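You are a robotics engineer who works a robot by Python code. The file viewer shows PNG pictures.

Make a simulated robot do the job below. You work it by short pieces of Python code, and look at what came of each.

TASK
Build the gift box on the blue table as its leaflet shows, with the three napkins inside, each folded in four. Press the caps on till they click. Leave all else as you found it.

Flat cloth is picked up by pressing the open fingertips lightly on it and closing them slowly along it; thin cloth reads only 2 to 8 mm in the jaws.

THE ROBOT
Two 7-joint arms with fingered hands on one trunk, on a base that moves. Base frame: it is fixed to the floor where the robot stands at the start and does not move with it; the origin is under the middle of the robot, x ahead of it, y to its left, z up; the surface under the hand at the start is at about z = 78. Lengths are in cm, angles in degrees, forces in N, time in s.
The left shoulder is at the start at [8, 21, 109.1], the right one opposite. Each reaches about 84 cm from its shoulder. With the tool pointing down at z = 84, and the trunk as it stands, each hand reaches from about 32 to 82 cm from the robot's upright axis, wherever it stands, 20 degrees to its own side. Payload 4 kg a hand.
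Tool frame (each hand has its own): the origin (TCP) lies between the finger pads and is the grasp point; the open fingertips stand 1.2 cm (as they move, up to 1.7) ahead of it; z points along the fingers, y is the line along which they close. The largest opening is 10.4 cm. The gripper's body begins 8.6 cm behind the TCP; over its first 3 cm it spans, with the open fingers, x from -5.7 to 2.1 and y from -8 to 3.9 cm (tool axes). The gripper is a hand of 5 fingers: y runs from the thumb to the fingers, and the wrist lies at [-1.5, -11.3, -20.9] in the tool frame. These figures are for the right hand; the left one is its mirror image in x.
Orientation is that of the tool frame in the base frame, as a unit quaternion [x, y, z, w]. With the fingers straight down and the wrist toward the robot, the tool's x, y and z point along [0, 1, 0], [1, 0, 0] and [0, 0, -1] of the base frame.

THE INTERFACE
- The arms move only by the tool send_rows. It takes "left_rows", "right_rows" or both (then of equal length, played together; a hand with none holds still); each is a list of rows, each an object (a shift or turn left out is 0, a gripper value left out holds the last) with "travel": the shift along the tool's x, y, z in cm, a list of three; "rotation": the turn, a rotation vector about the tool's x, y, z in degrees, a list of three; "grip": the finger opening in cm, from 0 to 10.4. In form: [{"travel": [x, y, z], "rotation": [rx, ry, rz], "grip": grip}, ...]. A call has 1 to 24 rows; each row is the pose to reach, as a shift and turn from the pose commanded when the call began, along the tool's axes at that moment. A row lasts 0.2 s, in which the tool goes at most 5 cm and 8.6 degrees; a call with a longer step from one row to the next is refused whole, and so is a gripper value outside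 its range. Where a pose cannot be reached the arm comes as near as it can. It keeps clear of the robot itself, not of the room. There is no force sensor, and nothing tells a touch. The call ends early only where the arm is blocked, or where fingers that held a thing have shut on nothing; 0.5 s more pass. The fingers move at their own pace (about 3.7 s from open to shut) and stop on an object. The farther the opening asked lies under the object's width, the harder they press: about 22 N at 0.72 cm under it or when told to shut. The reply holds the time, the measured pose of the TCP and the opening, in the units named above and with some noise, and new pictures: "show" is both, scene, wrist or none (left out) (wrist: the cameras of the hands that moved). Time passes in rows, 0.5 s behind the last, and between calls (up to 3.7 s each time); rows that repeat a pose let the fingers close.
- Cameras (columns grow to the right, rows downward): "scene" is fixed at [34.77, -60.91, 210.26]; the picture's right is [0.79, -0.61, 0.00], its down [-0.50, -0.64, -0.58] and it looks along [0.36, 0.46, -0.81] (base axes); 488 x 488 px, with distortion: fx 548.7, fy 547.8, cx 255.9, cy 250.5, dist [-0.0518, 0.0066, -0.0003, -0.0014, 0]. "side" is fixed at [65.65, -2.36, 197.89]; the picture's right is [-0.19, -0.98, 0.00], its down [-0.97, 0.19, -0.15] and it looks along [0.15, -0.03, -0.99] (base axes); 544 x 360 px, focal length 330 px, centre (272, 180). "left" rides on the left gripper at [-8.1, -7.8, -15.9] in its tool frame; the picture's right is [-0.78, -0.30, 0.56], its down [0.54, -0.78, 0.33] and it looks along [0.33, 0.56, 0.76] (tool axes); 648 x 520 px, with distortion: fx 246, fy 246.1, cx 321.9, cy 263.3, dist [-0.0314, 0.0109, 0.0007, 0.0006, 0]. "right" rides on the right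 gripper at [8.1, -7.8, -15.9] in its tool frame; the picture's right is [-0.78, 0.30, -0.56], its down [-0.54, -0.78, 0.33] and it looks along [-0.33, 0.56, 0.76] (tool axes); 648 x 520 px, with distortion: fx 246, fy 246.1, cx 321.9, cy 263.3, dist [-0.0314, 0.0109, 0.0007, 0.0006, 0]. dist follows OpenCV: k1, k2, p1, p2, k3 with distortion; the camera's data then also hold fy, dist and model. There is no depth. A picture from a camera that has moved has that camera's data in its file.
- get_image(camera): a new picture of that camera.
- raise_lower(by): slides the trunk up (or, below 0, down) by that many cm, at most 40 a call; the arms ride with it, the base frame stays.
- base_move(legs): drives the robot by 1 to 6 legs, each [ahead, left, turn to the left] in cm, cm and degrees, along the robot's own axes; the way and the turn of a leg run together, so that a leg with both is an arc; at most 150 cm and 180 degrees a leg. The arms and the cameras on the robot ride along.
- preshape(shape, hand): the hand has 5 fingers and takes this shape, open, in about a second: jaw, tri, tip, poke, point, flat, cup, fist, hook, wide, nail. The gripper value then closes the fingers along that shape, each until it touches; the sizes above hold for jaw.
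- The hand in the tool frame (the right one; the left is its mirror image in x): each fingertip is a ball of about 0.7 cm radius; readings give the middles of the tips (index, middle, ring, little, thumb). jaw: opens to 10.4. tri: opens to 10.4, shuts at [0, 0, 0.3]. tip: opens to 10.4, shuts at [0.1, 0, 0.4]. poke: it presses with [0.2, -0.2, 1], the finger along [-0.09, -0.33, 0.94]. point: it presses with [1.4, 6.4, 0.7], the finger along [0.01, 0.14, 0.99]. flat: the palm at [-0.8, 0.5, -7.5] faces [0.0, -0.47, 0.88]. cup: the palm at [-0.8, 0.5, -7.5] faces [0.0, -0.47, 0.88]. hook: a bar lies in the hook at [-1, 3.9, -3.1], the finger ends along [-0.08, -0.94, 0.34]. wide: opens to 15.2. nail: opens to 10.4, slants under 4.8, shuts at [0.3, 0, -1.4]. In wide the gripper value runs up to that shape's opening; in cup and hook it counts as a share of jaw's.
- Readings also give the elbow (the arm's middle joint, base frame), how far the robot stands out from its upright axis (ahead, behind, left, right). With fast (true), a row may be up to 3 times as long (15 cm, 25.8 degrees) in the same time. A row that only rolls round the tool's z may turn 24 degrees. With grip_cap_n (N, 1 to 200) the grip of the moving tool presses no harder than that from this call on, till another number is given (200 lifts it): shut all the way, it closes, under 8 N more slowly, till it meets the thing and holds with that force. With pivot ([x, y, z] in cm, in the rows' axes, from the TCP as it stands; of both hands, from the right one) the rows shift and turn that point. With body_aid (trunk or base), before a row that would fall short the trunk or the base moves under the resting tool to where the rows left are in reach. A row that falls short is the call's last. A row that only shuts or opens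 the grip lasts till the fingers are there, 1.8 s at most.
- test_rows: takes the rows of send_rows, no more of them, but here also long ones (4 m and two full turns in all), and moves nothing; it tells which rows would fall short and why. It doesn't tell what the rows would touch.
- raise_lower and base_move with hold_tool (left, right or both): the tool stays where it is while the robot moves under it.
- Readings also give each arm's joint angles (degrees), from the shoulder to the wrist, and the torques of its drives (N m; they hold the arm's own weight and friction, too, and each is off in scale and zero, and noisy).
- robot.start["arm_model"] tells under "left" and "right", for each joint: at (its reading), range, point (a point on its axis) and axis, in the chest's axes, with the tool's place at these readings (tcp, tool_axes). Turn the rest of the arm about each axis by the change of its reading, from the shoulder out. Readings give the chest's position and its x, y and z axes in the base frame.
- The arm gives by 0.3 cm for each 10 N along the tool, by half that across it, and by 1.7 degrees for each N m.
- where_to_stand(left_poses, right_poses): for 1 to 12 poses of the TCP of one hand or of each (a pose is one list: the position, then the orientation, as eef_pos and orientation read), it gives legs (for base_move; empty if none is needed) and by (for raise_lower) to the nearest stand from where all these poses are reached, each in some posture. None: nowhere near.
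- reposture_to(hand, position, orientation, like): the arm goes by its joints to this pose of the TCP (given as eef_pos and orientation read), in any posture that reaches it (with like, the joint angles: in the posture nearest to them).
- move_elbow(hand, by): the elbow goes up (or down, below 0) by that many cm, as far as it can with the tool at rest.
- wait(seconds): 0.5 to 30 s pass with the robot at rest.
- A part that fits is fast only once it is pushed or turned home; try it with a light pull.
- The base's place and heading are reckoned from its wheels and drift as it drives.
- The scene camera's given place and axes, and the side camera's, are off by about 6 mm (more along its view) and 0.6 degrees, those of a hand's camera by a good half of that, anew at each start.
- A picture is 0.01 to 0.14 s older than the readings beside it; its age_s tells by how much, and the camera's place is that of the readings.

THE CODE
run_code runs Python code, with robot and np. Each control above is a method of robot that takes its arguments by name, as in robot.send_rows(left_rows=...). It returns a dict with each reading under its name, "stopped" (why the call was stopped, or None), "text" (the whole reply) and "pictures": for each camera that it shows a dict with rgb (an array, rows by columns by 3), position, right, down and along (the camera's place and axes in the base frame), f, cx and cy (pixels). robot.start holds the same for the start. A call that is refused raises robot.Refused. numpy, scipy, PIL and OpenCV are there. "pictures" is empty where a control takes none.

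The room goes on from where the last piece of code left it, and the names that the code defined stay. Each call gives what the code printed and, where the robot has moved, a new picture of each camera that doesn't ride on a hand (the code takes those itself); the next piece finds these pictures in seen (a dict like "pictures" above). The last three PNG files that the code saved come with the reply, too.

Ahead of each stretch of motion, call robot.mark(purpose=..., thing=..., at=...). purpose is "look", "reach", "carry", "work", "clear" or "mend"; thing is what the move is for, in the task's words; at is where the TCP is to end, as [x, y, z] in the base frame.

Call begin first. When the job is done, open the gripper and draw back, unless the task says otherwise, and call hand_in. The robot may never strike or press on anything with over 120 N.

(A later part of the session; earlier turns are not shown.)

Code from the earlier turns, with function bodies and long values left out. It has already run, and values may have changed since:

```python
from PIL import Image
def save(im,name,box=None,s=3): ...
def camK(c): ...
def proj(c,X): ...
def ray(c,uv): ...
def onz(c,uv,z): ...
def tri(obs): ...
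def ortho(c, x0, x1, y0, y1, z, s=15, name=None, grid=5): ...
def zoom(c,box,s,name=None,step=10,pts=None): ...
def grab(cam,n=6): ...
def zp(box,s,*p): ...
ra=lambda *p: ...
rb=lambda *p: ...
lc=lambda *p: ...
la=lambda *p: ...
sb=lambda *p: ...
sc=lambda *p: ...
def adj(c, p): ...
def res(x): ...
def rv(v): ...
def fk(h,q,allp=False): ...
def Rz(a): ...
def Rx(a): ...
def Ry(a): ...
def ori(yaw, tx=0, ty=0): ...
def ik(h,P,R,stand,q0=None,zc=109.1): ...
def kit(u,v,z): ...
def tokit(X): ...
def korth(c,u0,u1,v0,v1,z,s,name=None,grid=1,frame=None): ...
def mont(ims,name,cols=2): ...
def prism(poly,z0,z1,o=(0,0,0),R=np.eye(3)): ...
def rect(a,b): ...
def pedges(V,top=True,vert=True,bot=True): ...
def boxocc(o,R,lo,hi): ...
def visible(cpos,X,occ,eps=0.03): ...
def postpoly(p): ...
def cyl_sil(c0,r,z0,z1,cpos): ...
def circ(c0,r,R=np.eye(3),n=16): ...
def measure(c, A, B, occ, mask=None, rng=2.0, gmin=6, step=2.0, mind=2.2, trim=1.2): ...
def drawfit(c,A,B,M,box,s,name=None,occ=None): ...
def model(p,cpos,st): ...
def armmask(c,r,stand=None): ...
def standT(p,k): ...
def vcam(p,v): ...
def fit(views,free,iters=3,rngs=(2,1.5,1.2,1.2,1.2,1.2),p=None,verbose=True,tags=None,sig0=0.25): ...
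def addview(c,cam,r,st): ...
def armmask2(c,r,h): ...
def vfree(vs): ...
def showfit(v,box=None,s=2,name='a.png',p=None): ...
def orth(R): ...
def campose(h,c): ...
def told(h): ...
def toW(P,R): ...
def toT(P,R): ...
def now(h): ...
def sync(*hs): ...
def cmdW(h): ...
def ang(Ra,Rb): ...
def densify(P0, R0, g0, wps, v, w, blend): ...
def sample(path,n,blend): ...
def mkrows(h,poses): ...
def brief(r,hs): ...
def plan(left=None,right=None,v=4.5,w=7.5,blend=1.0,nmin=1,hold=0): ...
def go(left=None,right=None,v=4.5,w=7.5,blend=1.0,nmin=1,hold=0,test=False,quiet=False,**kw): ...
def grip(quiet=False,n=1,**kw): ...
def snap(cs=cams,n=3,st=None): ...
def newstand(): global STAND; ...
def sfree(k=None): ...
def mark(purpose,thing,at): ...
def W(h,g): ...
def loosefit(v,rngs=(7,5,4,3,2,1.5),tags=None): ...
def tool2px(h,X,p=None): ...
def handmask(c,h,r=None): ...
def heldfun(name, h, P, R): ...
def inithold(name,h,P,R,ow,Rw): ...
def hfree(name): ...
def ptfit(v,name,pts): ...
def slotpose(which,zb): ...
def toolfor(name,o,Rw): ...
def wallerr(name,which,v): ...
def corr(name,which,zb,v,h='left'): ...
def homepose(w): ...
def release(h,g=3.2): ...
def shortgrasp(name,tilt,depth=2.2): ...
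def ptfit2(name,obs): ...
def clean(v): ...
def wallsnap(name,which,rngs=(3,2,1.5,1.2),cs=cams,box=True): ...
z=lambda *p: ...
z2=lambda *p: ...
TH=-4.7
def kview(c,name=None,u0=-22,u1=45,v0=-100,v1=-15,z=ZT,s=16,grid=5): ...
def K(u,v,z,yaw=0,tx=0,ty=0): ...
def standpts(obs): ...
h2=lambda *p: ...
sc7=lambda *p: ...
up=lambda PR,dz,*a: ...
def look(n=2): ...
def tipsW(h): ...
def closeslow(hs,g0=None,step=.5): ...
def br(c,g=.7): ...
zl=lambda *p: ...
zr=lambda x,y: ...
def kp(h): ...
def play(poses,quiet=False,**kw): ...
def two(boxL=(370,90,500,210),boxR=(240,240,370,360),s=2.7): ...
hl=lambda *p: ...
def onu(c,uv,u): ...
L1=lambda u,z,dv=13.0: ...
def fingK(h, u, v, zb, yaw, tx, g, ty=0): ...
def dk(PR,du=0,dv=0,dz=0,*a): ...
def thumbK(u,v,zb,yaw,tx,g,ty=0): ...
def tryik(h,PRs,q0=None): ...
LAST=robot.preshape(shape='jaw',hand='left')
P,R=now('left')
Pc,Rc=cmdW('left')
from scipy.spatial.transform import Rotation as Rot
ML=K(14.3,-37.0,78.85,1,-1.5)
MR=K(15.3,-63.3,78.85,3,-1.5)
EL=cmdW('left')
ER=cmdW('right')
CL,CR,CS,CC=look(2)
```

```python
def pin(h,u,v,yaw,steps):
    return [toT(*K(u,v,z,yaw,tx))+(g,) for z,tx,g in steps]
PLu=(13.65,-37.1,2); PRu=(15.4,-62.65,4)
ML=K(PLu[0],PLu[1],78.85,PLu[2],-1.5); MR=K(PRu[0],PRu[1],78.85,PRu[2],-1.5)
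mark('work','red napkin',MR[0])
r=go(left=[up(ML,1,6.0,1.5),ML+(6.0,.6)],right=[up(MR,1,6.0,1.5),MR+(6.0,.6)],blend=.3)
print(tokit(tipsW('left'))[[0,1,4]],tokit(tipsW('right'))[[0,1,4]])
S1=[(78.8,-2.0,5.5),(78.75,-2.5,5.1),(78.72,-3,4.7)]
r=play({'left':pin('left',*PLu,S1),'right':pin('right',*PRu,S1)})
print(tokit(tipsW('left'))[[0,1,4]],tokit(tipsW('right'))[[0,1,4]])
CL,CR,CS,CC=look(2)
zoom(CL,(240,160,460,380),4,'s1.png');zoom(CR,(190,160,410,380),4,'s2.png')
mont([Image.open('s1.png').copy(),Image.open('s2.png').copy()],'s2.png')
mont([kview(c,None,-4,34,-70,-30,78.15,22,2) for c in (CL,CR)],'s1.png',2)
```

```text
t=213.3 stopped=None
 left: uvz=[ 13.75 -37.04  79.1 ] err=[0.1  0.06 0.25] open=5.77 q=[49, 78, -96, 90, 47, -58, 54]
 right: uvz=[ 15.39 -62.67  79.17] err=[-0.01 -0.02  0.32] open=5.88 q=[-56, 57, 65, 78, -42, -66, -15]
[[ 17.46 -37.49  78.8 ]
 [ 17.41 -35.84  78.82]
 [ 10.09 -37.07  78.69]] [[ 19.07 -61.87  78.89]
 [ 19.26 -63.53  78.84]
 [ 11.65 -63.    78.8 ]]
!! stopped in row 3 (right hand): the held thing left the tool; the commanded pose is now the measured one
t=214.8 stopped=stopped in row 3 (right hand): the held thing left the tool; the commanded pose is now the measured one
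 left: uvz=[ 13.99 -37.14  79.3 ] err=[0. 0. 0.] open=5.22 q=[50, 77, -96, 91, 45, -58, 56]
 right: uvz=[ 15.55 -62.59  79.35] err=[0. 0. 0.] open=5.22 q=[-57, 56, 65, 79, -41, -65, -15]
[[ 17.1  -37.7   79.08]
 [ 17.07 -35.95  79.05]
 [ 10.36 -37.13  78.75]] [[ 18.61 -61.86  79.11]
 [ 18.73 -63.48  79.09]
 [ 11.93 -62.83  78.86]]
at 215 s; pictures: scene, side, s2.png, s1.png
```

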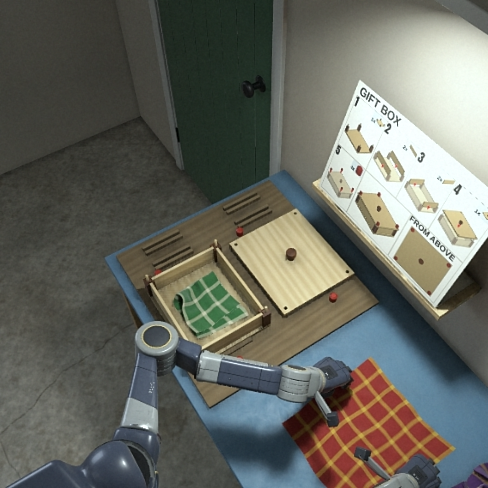

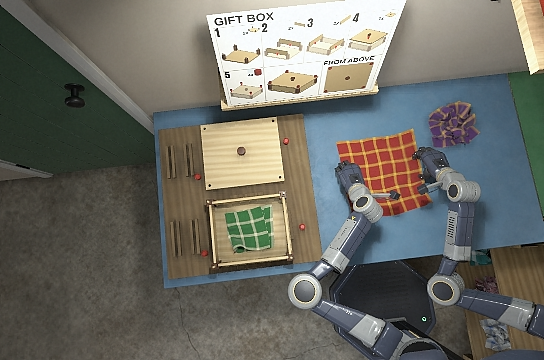

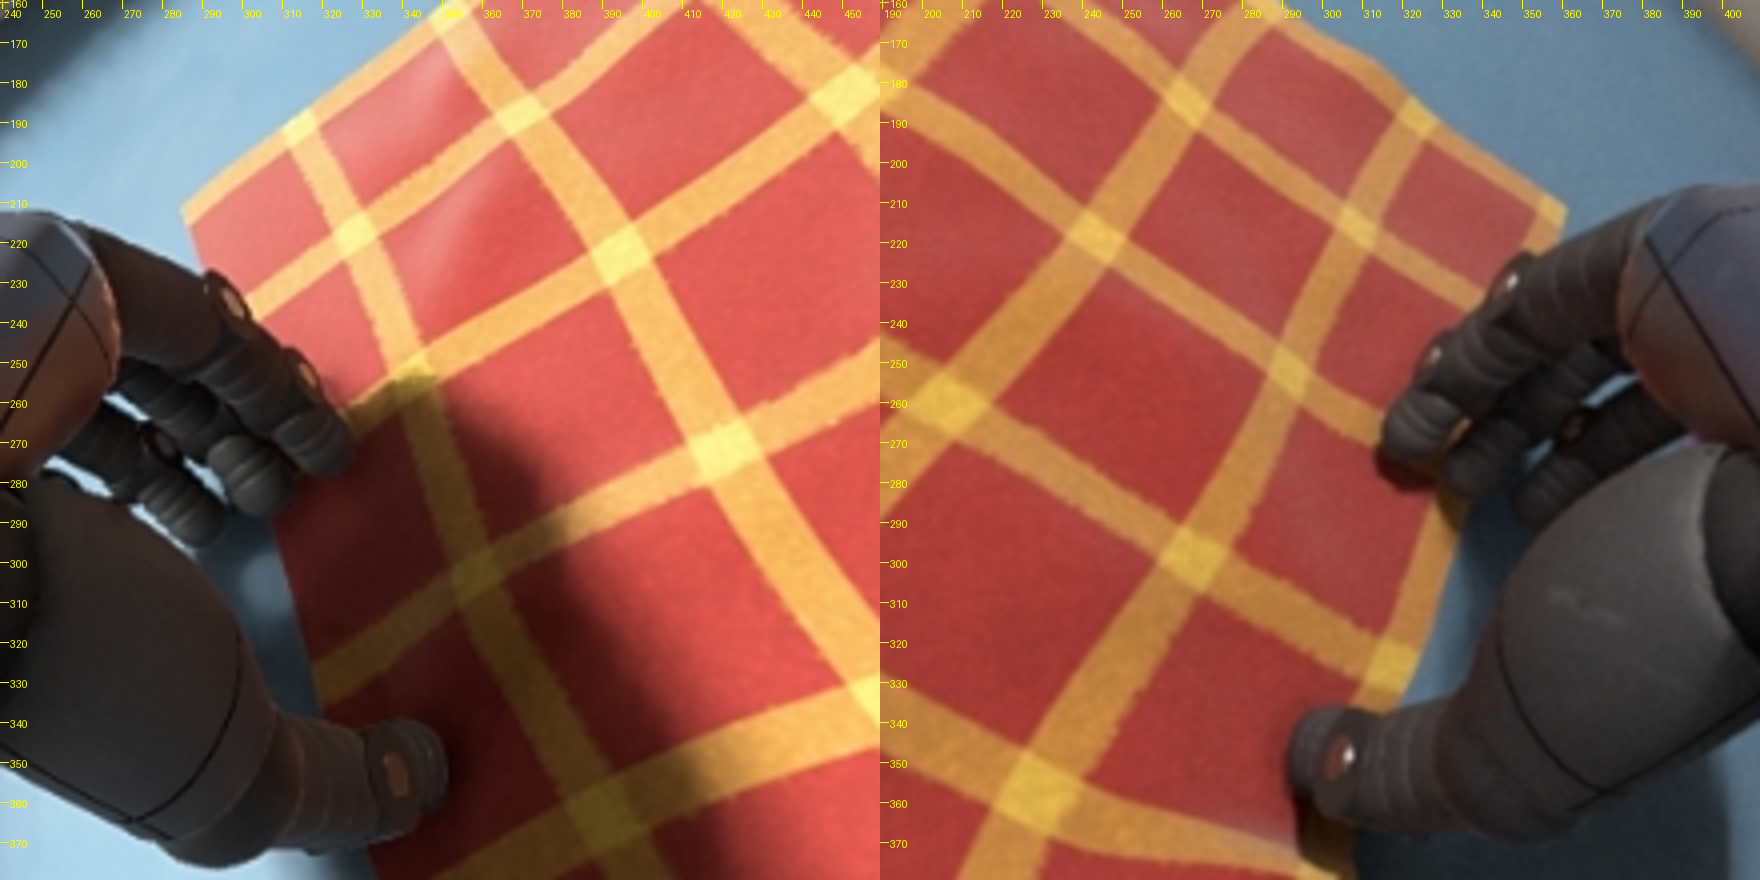

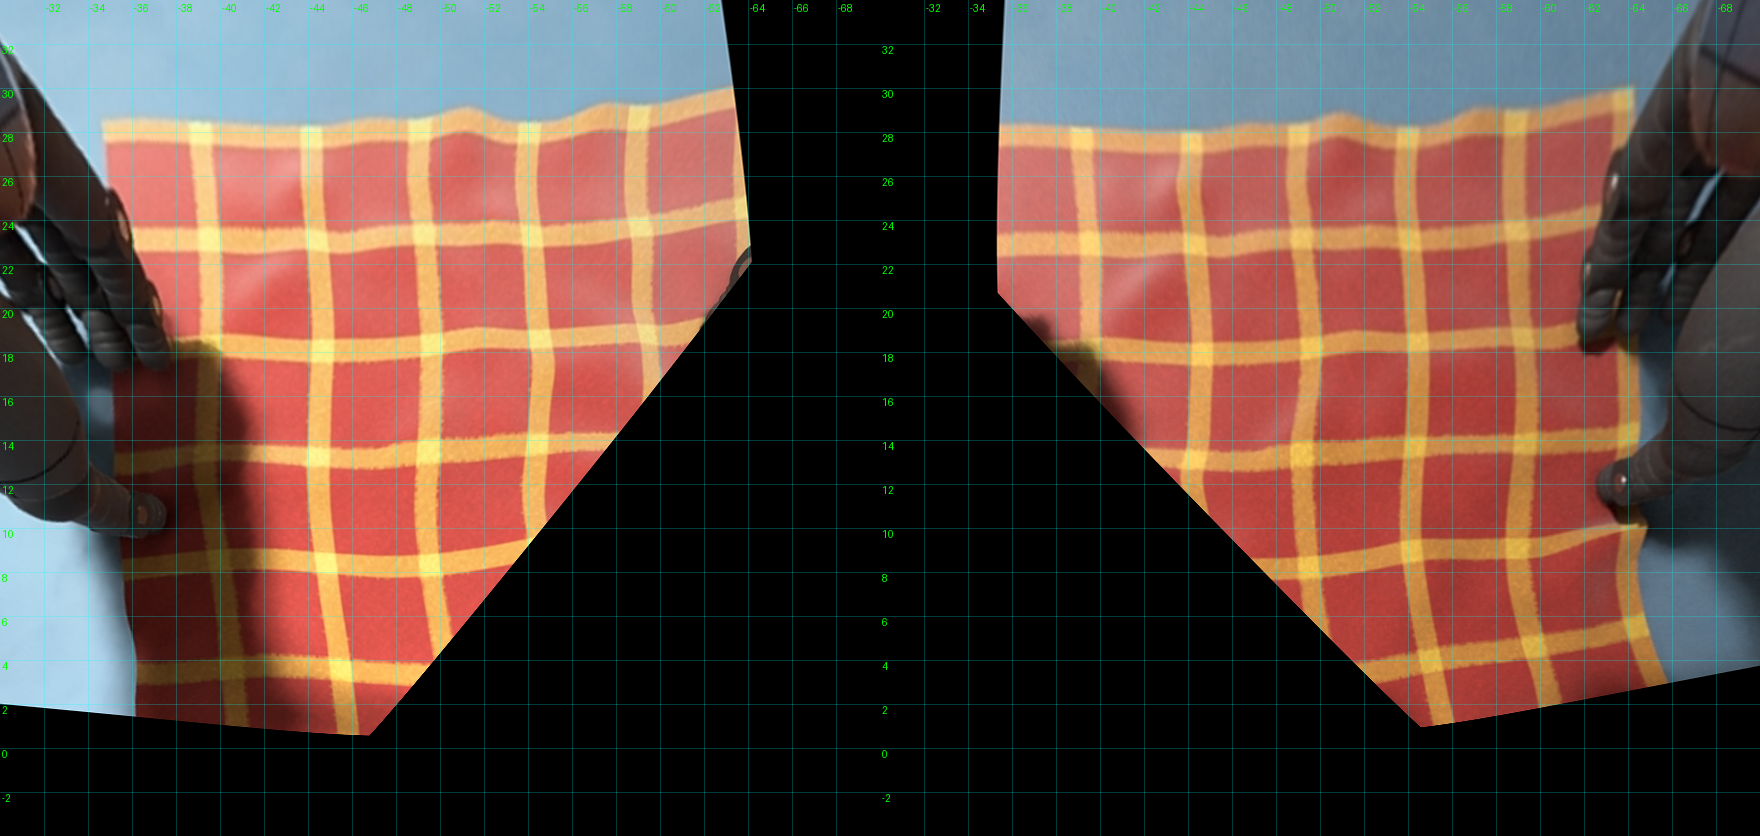

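```python
PLu=(13.75,-37.1,2); PRu=(15.4,-62.65,4)
def both(S):
    r=play({'left':pin('left',*PLu,S),'right':pin('right',*PRu,S)})
    for h in ('left','right'): print(h,tokit(tipsW(h))[[0,1,4]].round(2).tolist())
    return r
both([(78.8,-1.3,5.1),(78.75,-1.3,5.1)])
both([(78.72,-1.5,4.6),(78.7,-1.8,4.3)])
CL,CR,CS,CC=look(2)
zoom(CL,(240,160,460,380),4,'s1.png');zoom(CR,(190,160,410,380),4,'s2.png')
mont([Image.open('s1.png').copy(),Image.open('s2.png').copy()],'s2.png')
mont([kview(c,None,-4,34,-70,-30,78.15,22,2) for c in (CL,CR)],'s1.png',2)
```

```text
t=215.9 stopped=None
 left: uvz=[ 13.72 -37.12  79.1 ] err=[-0.03 -0.02  0.35] open=5.18 q=[49, 78, -96, 90, 47, -59, 54]
 right: uvz=[ 15.39 -62.63  79.21] err=[-0.01  0.02  0.46] open=5.33 q=[-56, 57, 65, 78, -42, -66, -15]
left [[17.03, -37.71, 78.84], [16.97, -35.89, 78.76], [10.32, -37.23, 78.7]]
right [[18.53, -61.82, 78.87], [18.77, -63.46, 78.94], [11.81, -62.8, 78.8]]
t=216.8 stopped=None
 left: uvz=[ 13.79 -37.07  78.88] err=[0.04 0.03 0.18] open=2.81 q=[49, 77, -96, 90, 45, -58, 55]
 right: uvz=[ 15.31 -62.6   79.16] err=[-0.09  0.05  0.46] open=4.44 q=[-56, 57, 65, 78, -42, -66, -15]
left [[15.49, -37.5, 78.83], [15.82, -35.87, 78.81], [12.99, -37.2, 78.99]]
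right [[17.91, -61.8, 78.83], [18.16, -63.48, 78.88], [12.16, -62.89, 78.77]]
at 217 s; pictures: scene, side, s2.png, s1.png
```

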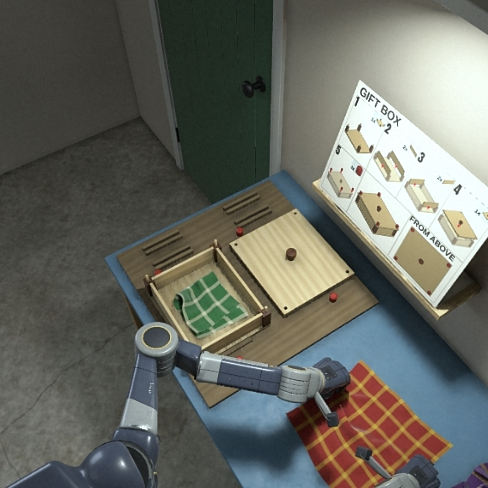

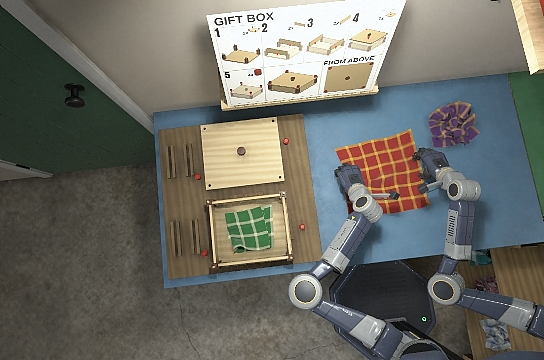

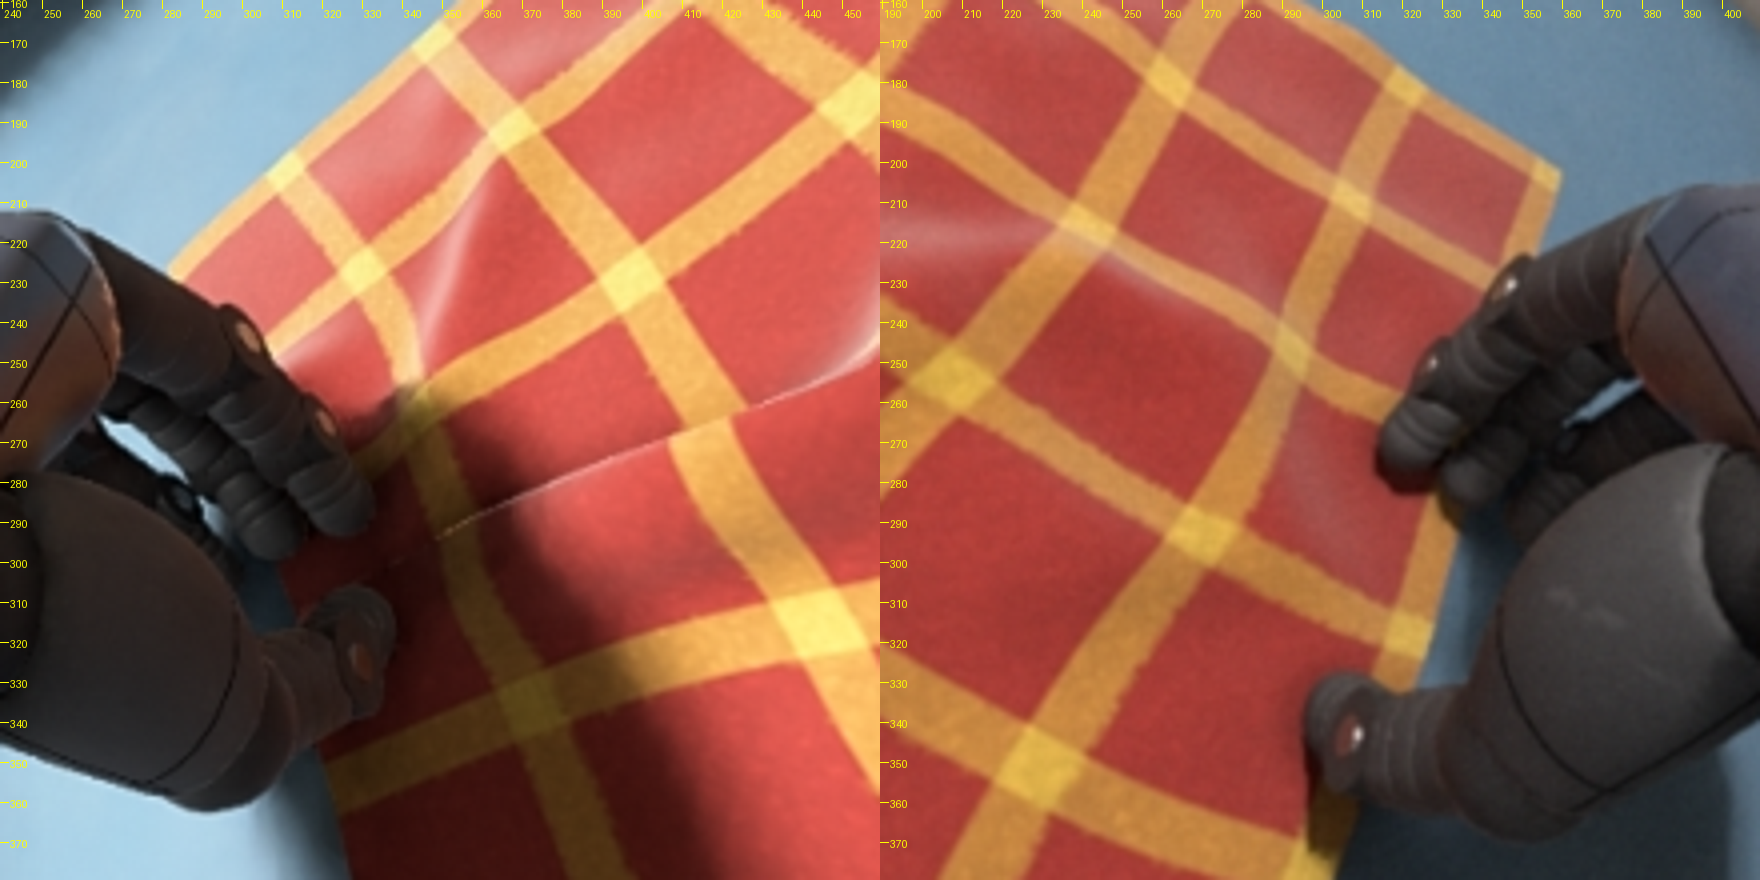

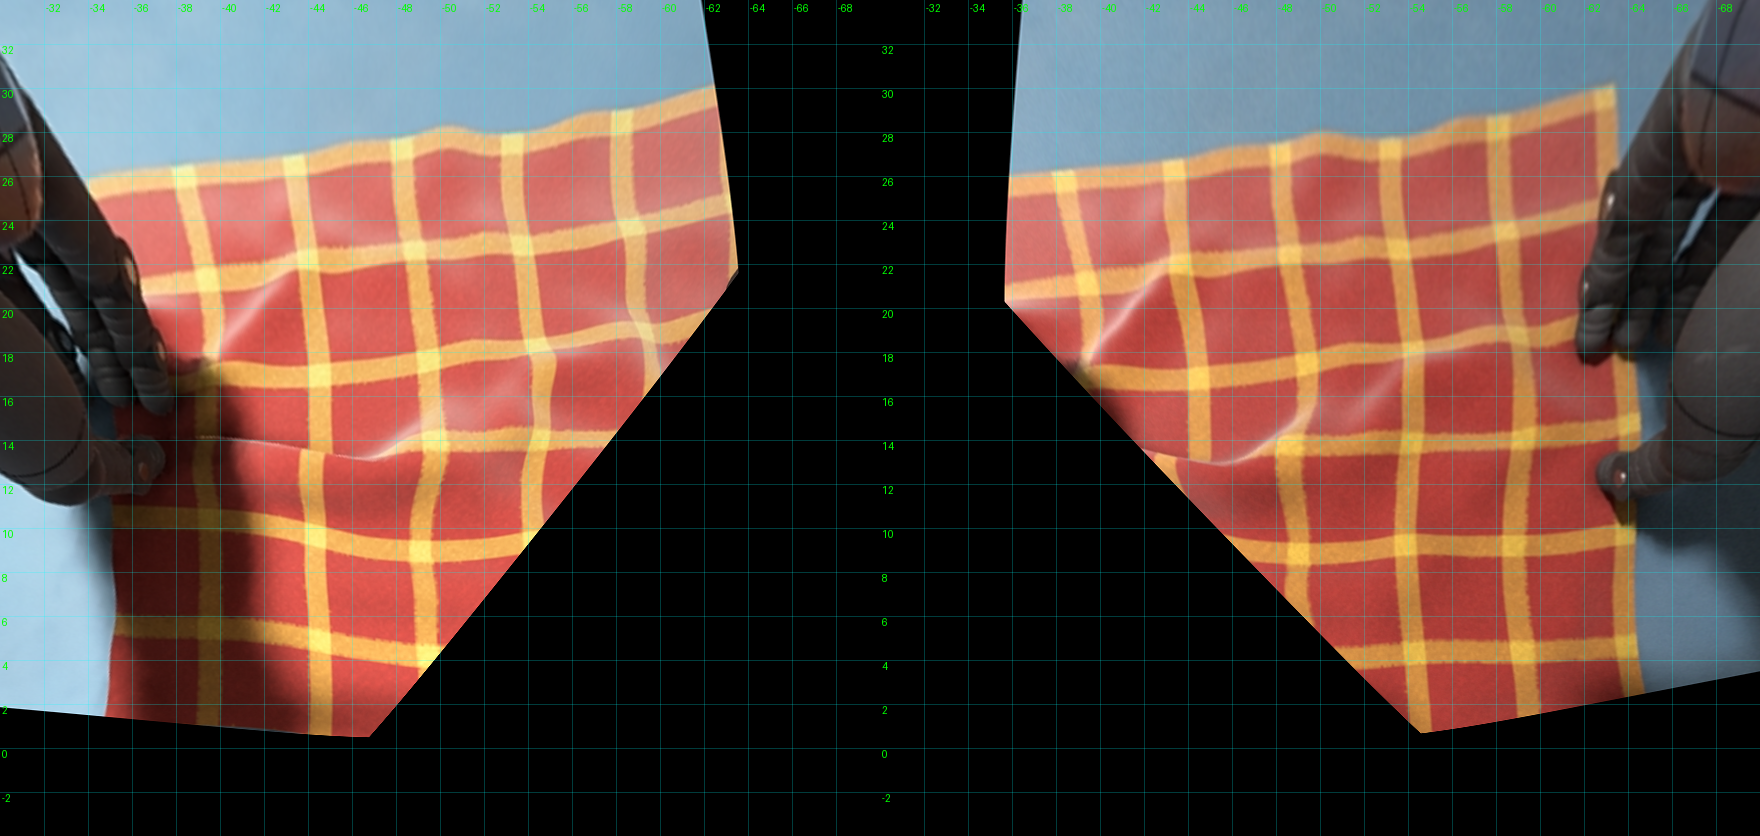

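```python
SL=[(78.68,-3,4.0),(78.66,-4.5,3.4),(78.64,-6,2.6),(78.62,-7,1.8)]
SR=[(78.72,-.7,4.3),(78.72,-.7,4.3),(78.7,-.9,3.7),(78.68,-1.5,3.4)]
r=play({'left':pin('left',*PLu,SL),'right':pin('right',*PRu,SR)})
for h in ('left','right'): print(h,tokit(tipsW(h))[[0,1,4]].round(2).tolist())
CL,CR,CS,CC=look(2)
zoom(CL,(240,160,460,380),4,'s1.png');zoom(CR,(190,160,410,380),4,'s2.png')
mont([Image.open('s1.png').copy(),Image.open('s2.png').copy()],'s2.png')
mont([kview(c,None,-4,34,-70,-30,78.15,22,2) for c in (CL,CR)],'s1.png',2)
```

```text
t=218.6 stopped=None
 left: uvz=[ 13.73 -37.16  78.83] err=[-0.02 -0.06  0.21] open=1.74 q=[52, 74, -97, 94, 37, -56, 59]
 right: uvz=[ 15.44 -62.69  78.95] err=[ 0.04 -0.04  0.27] open=2.18 q=[-56, 56, 65, 78, -41, -66, -15]
left [[14.87, -37.75, 78.83], [15.28, -35.97, 78.73], [13.3, -37.26, 78.81]]
right [[16.72, -62.04, 78.81], [17.33, -63.59, 78.86], [14.75, -62.62, 78.95]]
at 219 s; pictures: scene, side, s2.png, s1.png
```

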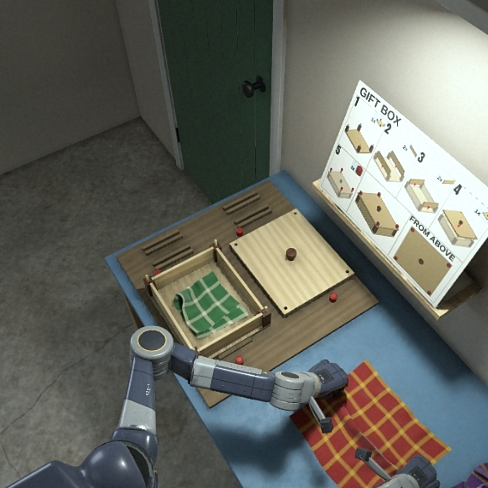

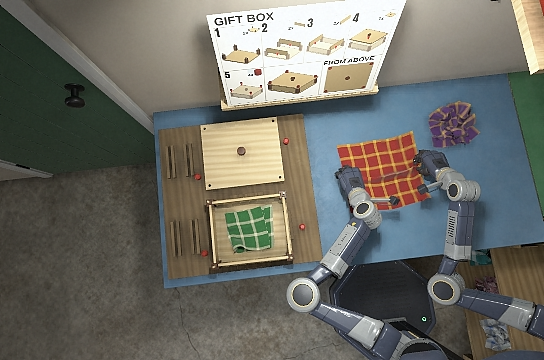

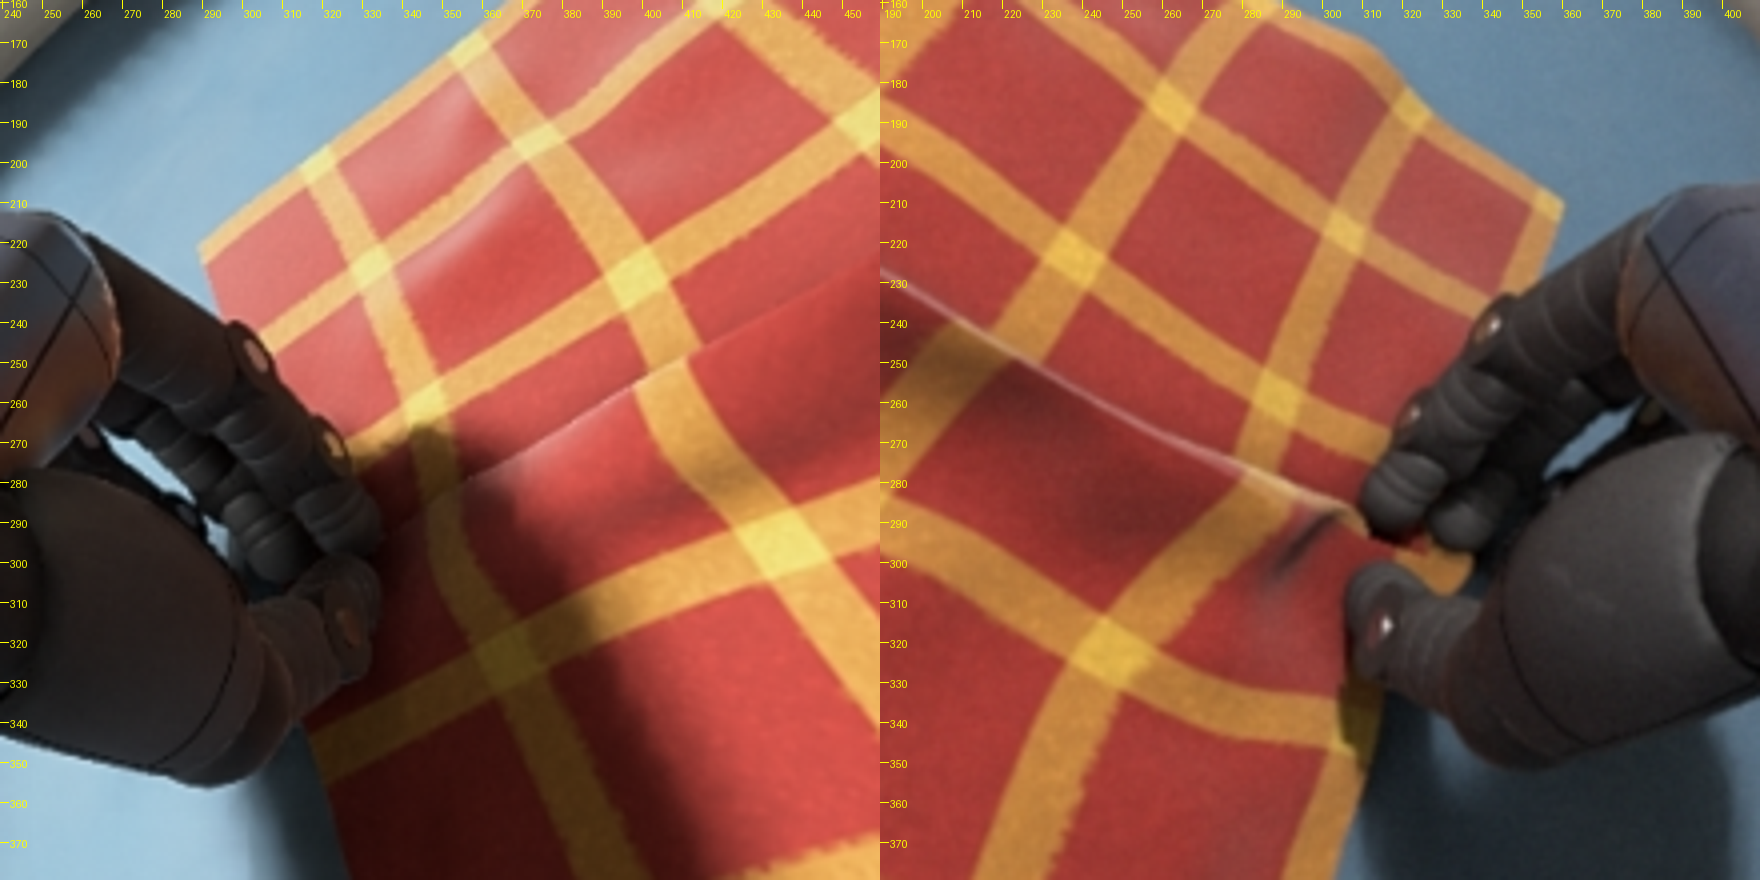

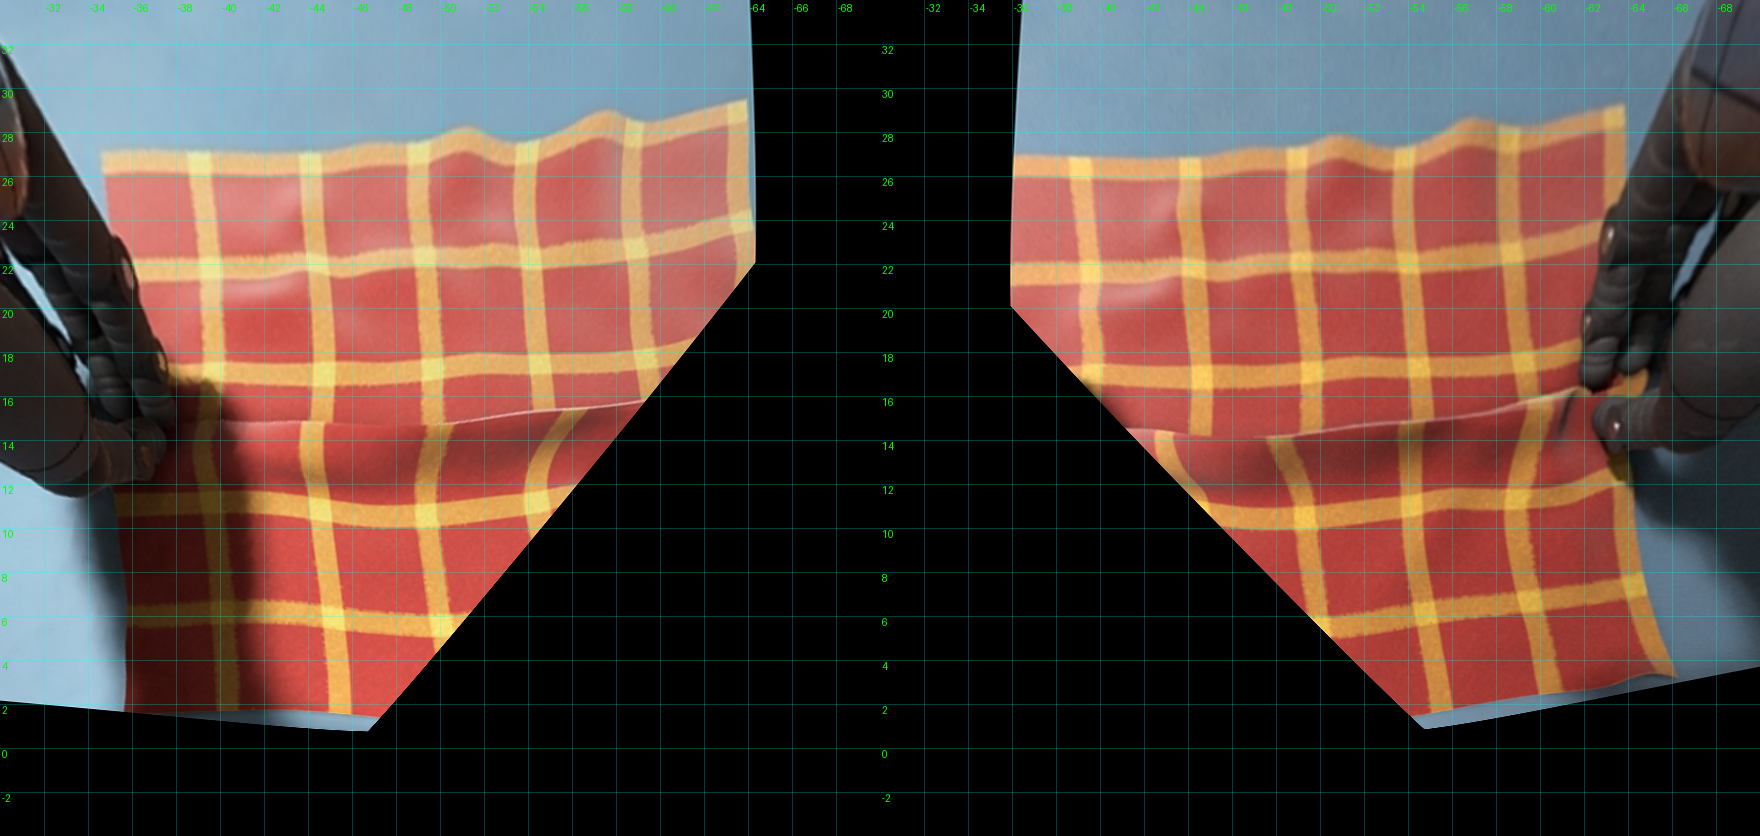

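```python
SL=[(78.62,-7,1.8),(78.62,-7,1.4),(78.6,-8,.8),(78.6,-8,0),(78.6,-8,0)]
SR=[(78.66,-4,3.0),(78.64,-6,2.0),(78.62,-8,1.0),(78.6,-8,0),(78.6,-8,0)]
r=play({'left':pin('left',*PLu,SL),'right':pin('right',*PRu,SR)})
for h in ('left','right'): print(h,tokit(tipsW(h))[[0,1,4]].round(2).tolist())
r=go(left=[dk(cmdW('left'),0,0,1.5,0,.7),dk(cmdW('left'),0,0,5,0,1.6)],right=[dk(cmdW('right'),0,0,1.5,0,.7),dk(cmdW('right'),-.3,0,5,0,1.6)])
for h in ('left','right'): print(h,LAST[h+'_fingertips'])
CL,CR,CS,CC=look(2)
zoom(CL,(240,60,640,460),2.2,'s1.png');zoom(CR,(10,60,410,460),2.2,'s2.png')
mont([Image.open('s1.png').copy(),Image.open('s2.png').copy()],'s2.png')
mont([kview(c,None,-4,34,-70,-30,78.15,22,2) for c in (CS,CC)],'s1.png',2)
```

```text
t=221.4 stopped=None
 left: uvz=[ 13.74 -37.1   78.97] err=[-0.01 -0.    0.37] open=0.0 q=[52, 74, -97, 94, 34, -56, 60]
 right: uvz=[ 15.41 -62.48  79.04] err=[0.01 0.17 0.44] open=0.0 q=[-60, 52, 66, 83, -36, -60, -15]
left [[14.63, -37.72, 78.74], [14.53, -35.97, 78.68], [13.87, -37.06, 78.94]]
right [[15.84, -62.01, 78.7], [15.71, -63.57, 78.75], [15.49, -62.65, 79.07]]
!! stopped in row 4 (left hand): the held thing left the tool; the commanded pose is now the measured one
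t=222.5 stopped=stopped in row 4 (left hand): the held thing left the tool; the commanded pose is now the measured one
 left: uvz=[ 13.71 -37.06  81.36] err=[-0.   -0.   -0.01] open=0.0 q=[52, 78, -95, 96, 39, -58, 59]
 right: uvz=[ 15.24 -62.7   81.46] err=[ 0.01 -0.    0.05] open=0.0 q=[-59, 54, 64, 85, -38, -64, -16]
left [[-0.68, 0.17, 0.41], [1.38, 0.42, 0.48], [2.82, -0.1, 0.0], [4.29, 0.07, -1.24], [0.34, 0.41, 0.24]]
right [[0.44, 0.41, 0.4], [-1.11, 0.18, 0.32], [-2.84, 0.01, 0.0], [-4.31, 0.23, -1.18], [-0.17, 0.07, -0.02]]
at 223 s; pictures: scene, side, s2.png, s1.png
```

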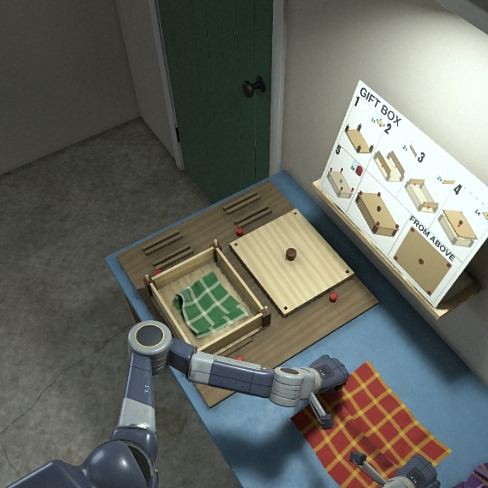

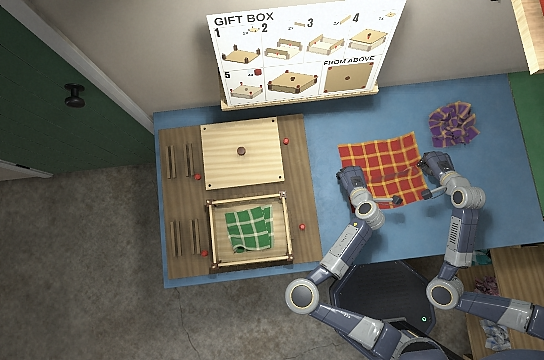

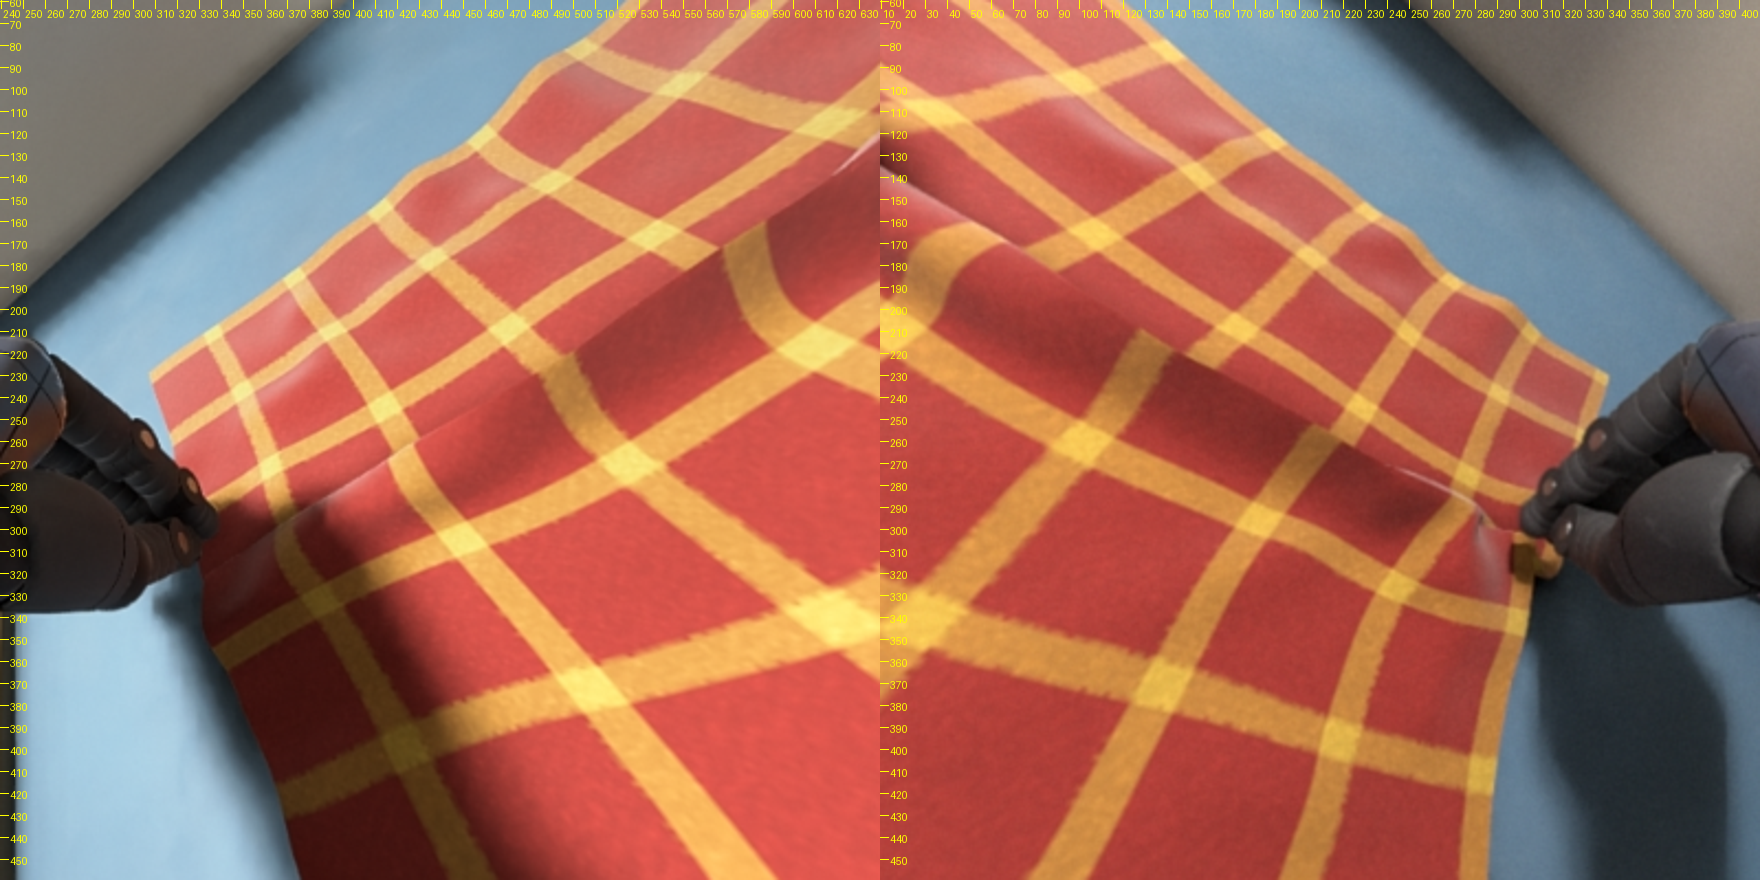

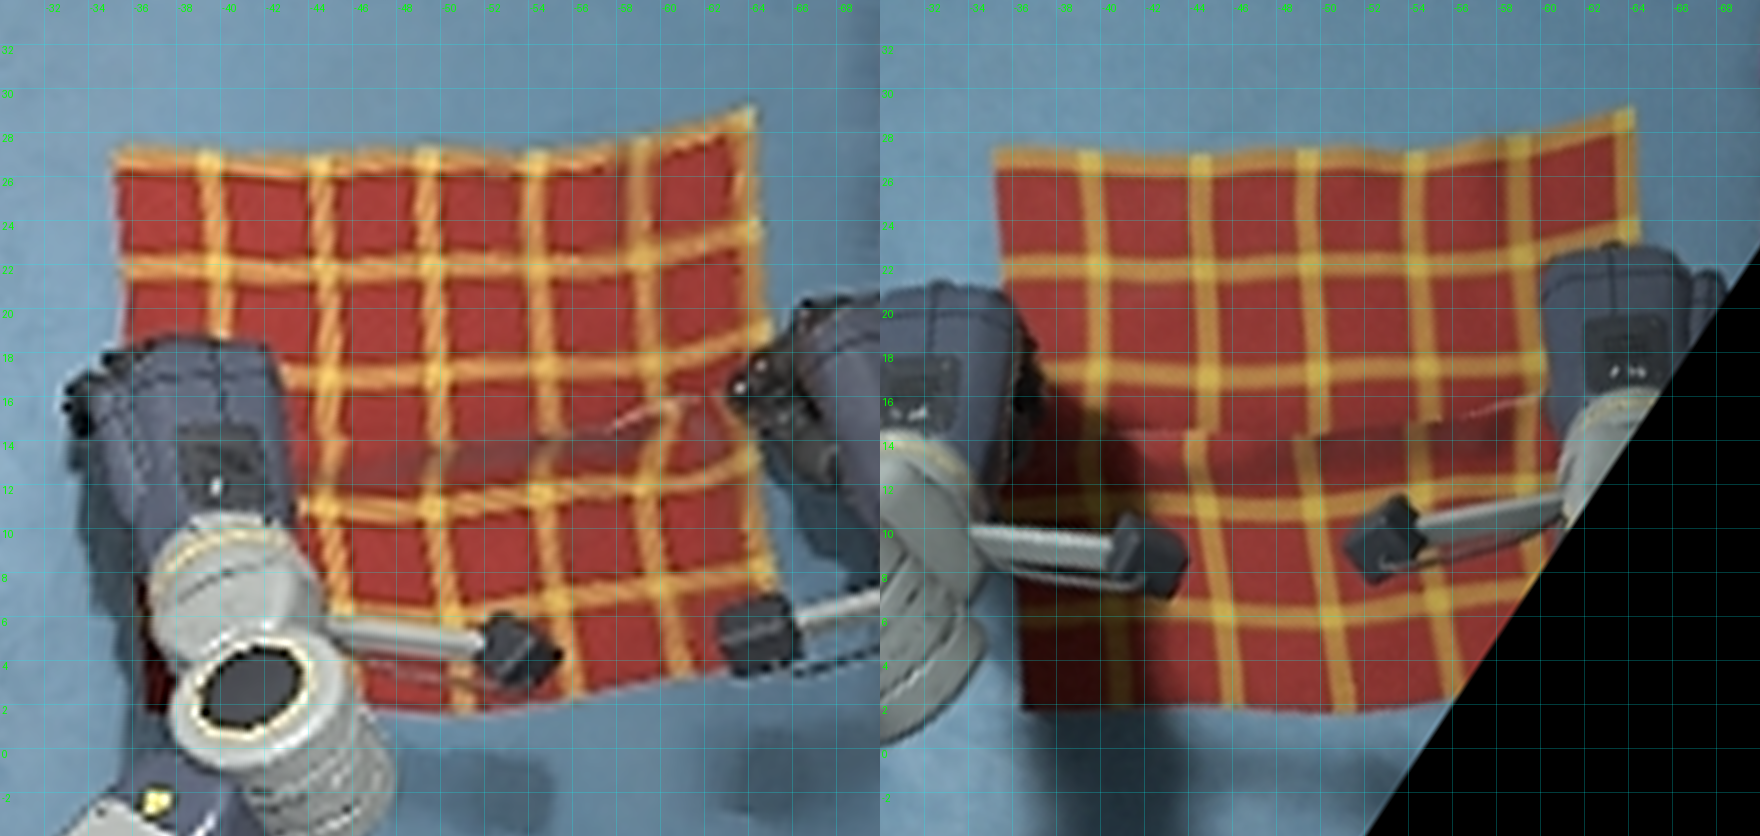

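```python
CL,CR,CS,CC=look(5)
def bz(c,box,s,name,gam=.6):
    c2=dict(c); c2['rgb']=(255*(c['rgb']/255.)**gam).astype(np.uint8); zoom(c2,box,s,name)
bz(CL,(300,230,460,370),7,'s1.png');bz(CR,(190,230,350,370),7,'s2.png')
for a,b in [((422,263),(55,165)),((492,223),(133,213)),((578,166),(210,255))]:
    X,e=tri([(CL,a),(CR,b)]); print(tokit(X),e)
```

```text
[ 13.44 -44.77  80.21] [0.19, 0.19]
[ 13.18 -49.49  80.85] [0.13, 0.13]
[ 13.58 -54.4   81.06] [0.1, 0.1]
at 223 s; pictures: s1.png, s2.png
```

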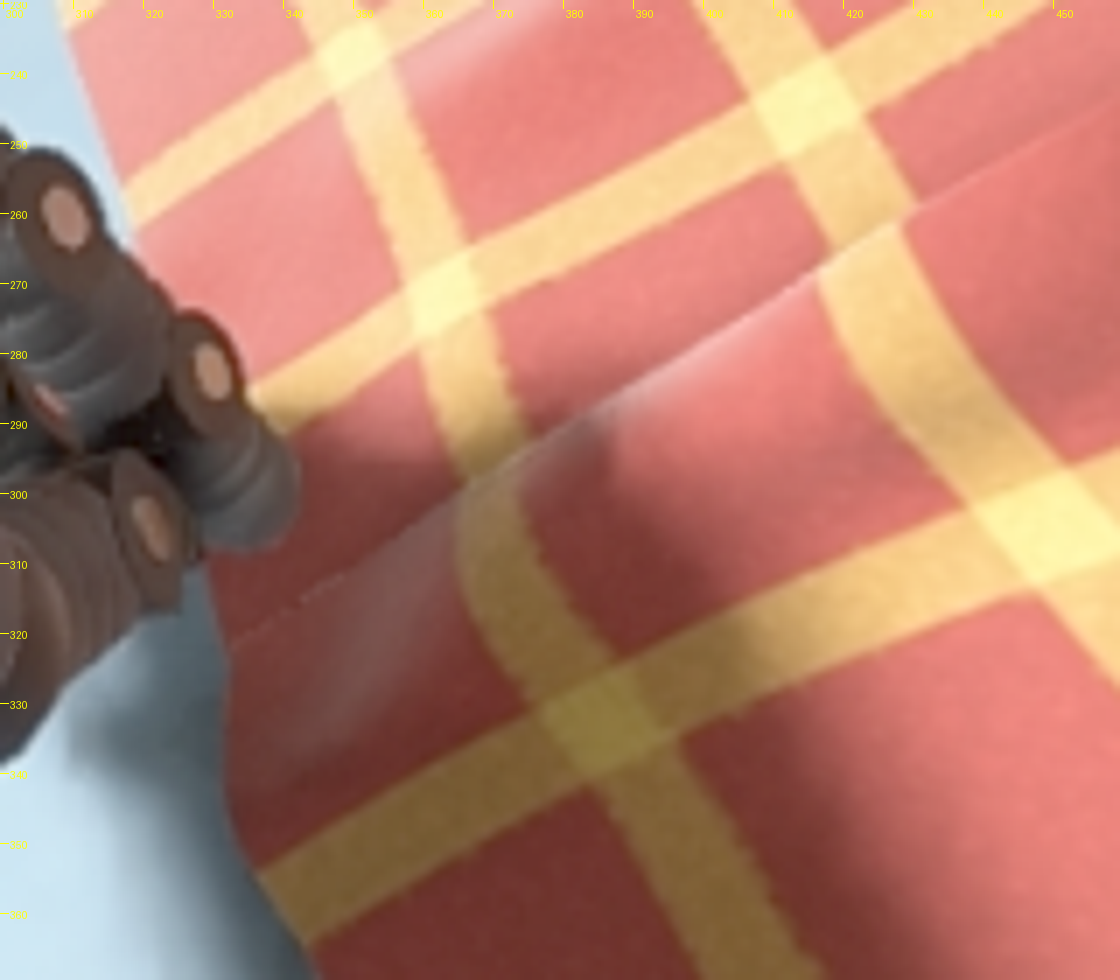

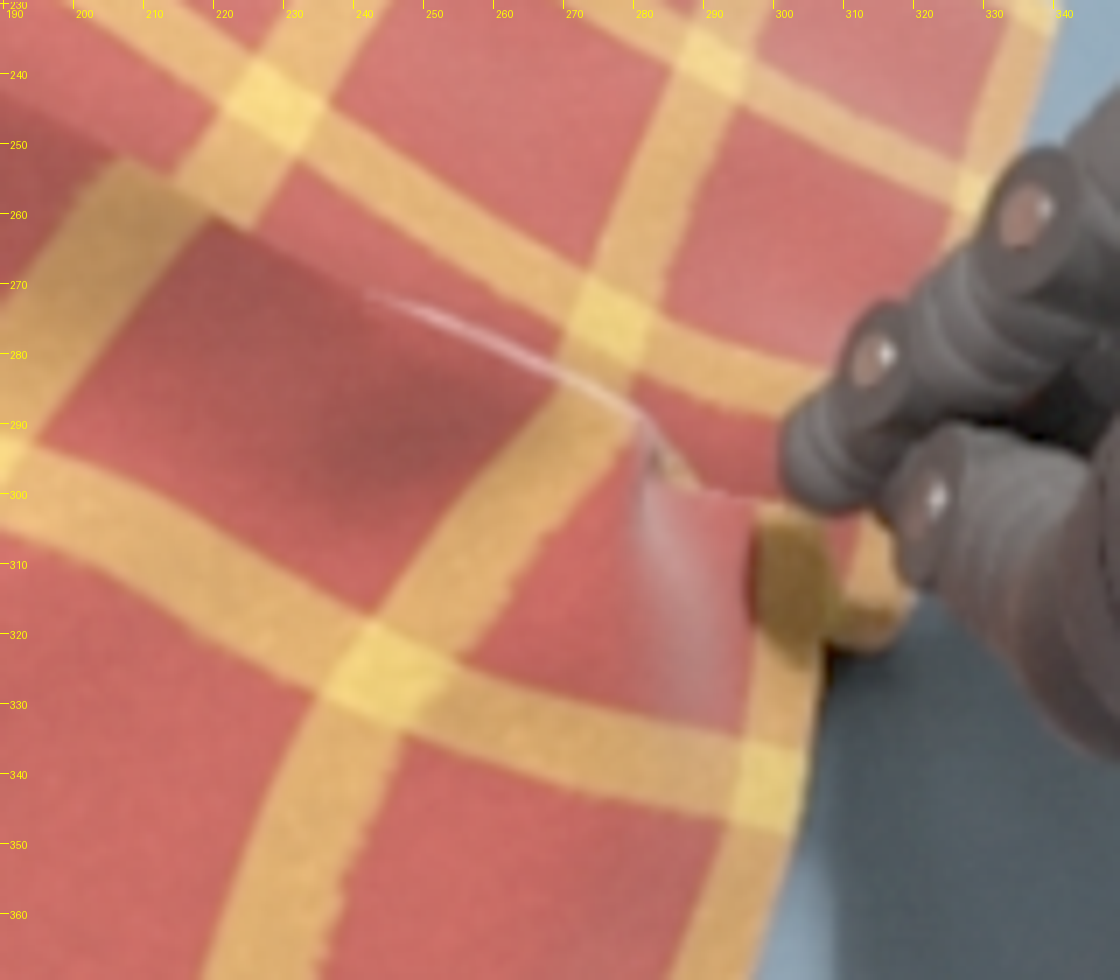

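```python
def showray(c,p,zs):
    for z in zs: print(p,tokit(onz(c,p,z)).round(2))
showray(CR,(281,289),(79.5,80,80.5,81))
showray(CR,(242,271),(80,80.5,81))
mont([kview(c,None,9,21,-68,-52,80.2,50,1) for c in (CS,CC,CR,CL)],'s1.png',2)
```

```text
(281, 289) [ 15.48 -60.18  79.5 ]
(281, 289) [ 15.14 -60.04  80.  ]
(281, 289) [ 14.8 -59.9  80.5]
(281, 289) [ 14.45 -59.76  81.  ]
(242, 271) [ 14.5  -56.76  80.  ]
(242, 271) [ 14.18 -56.72  80.5 ]
(242, 271) [ 13.85 -56.68  81.  ]
at 223 s; pictures: s1.png
```

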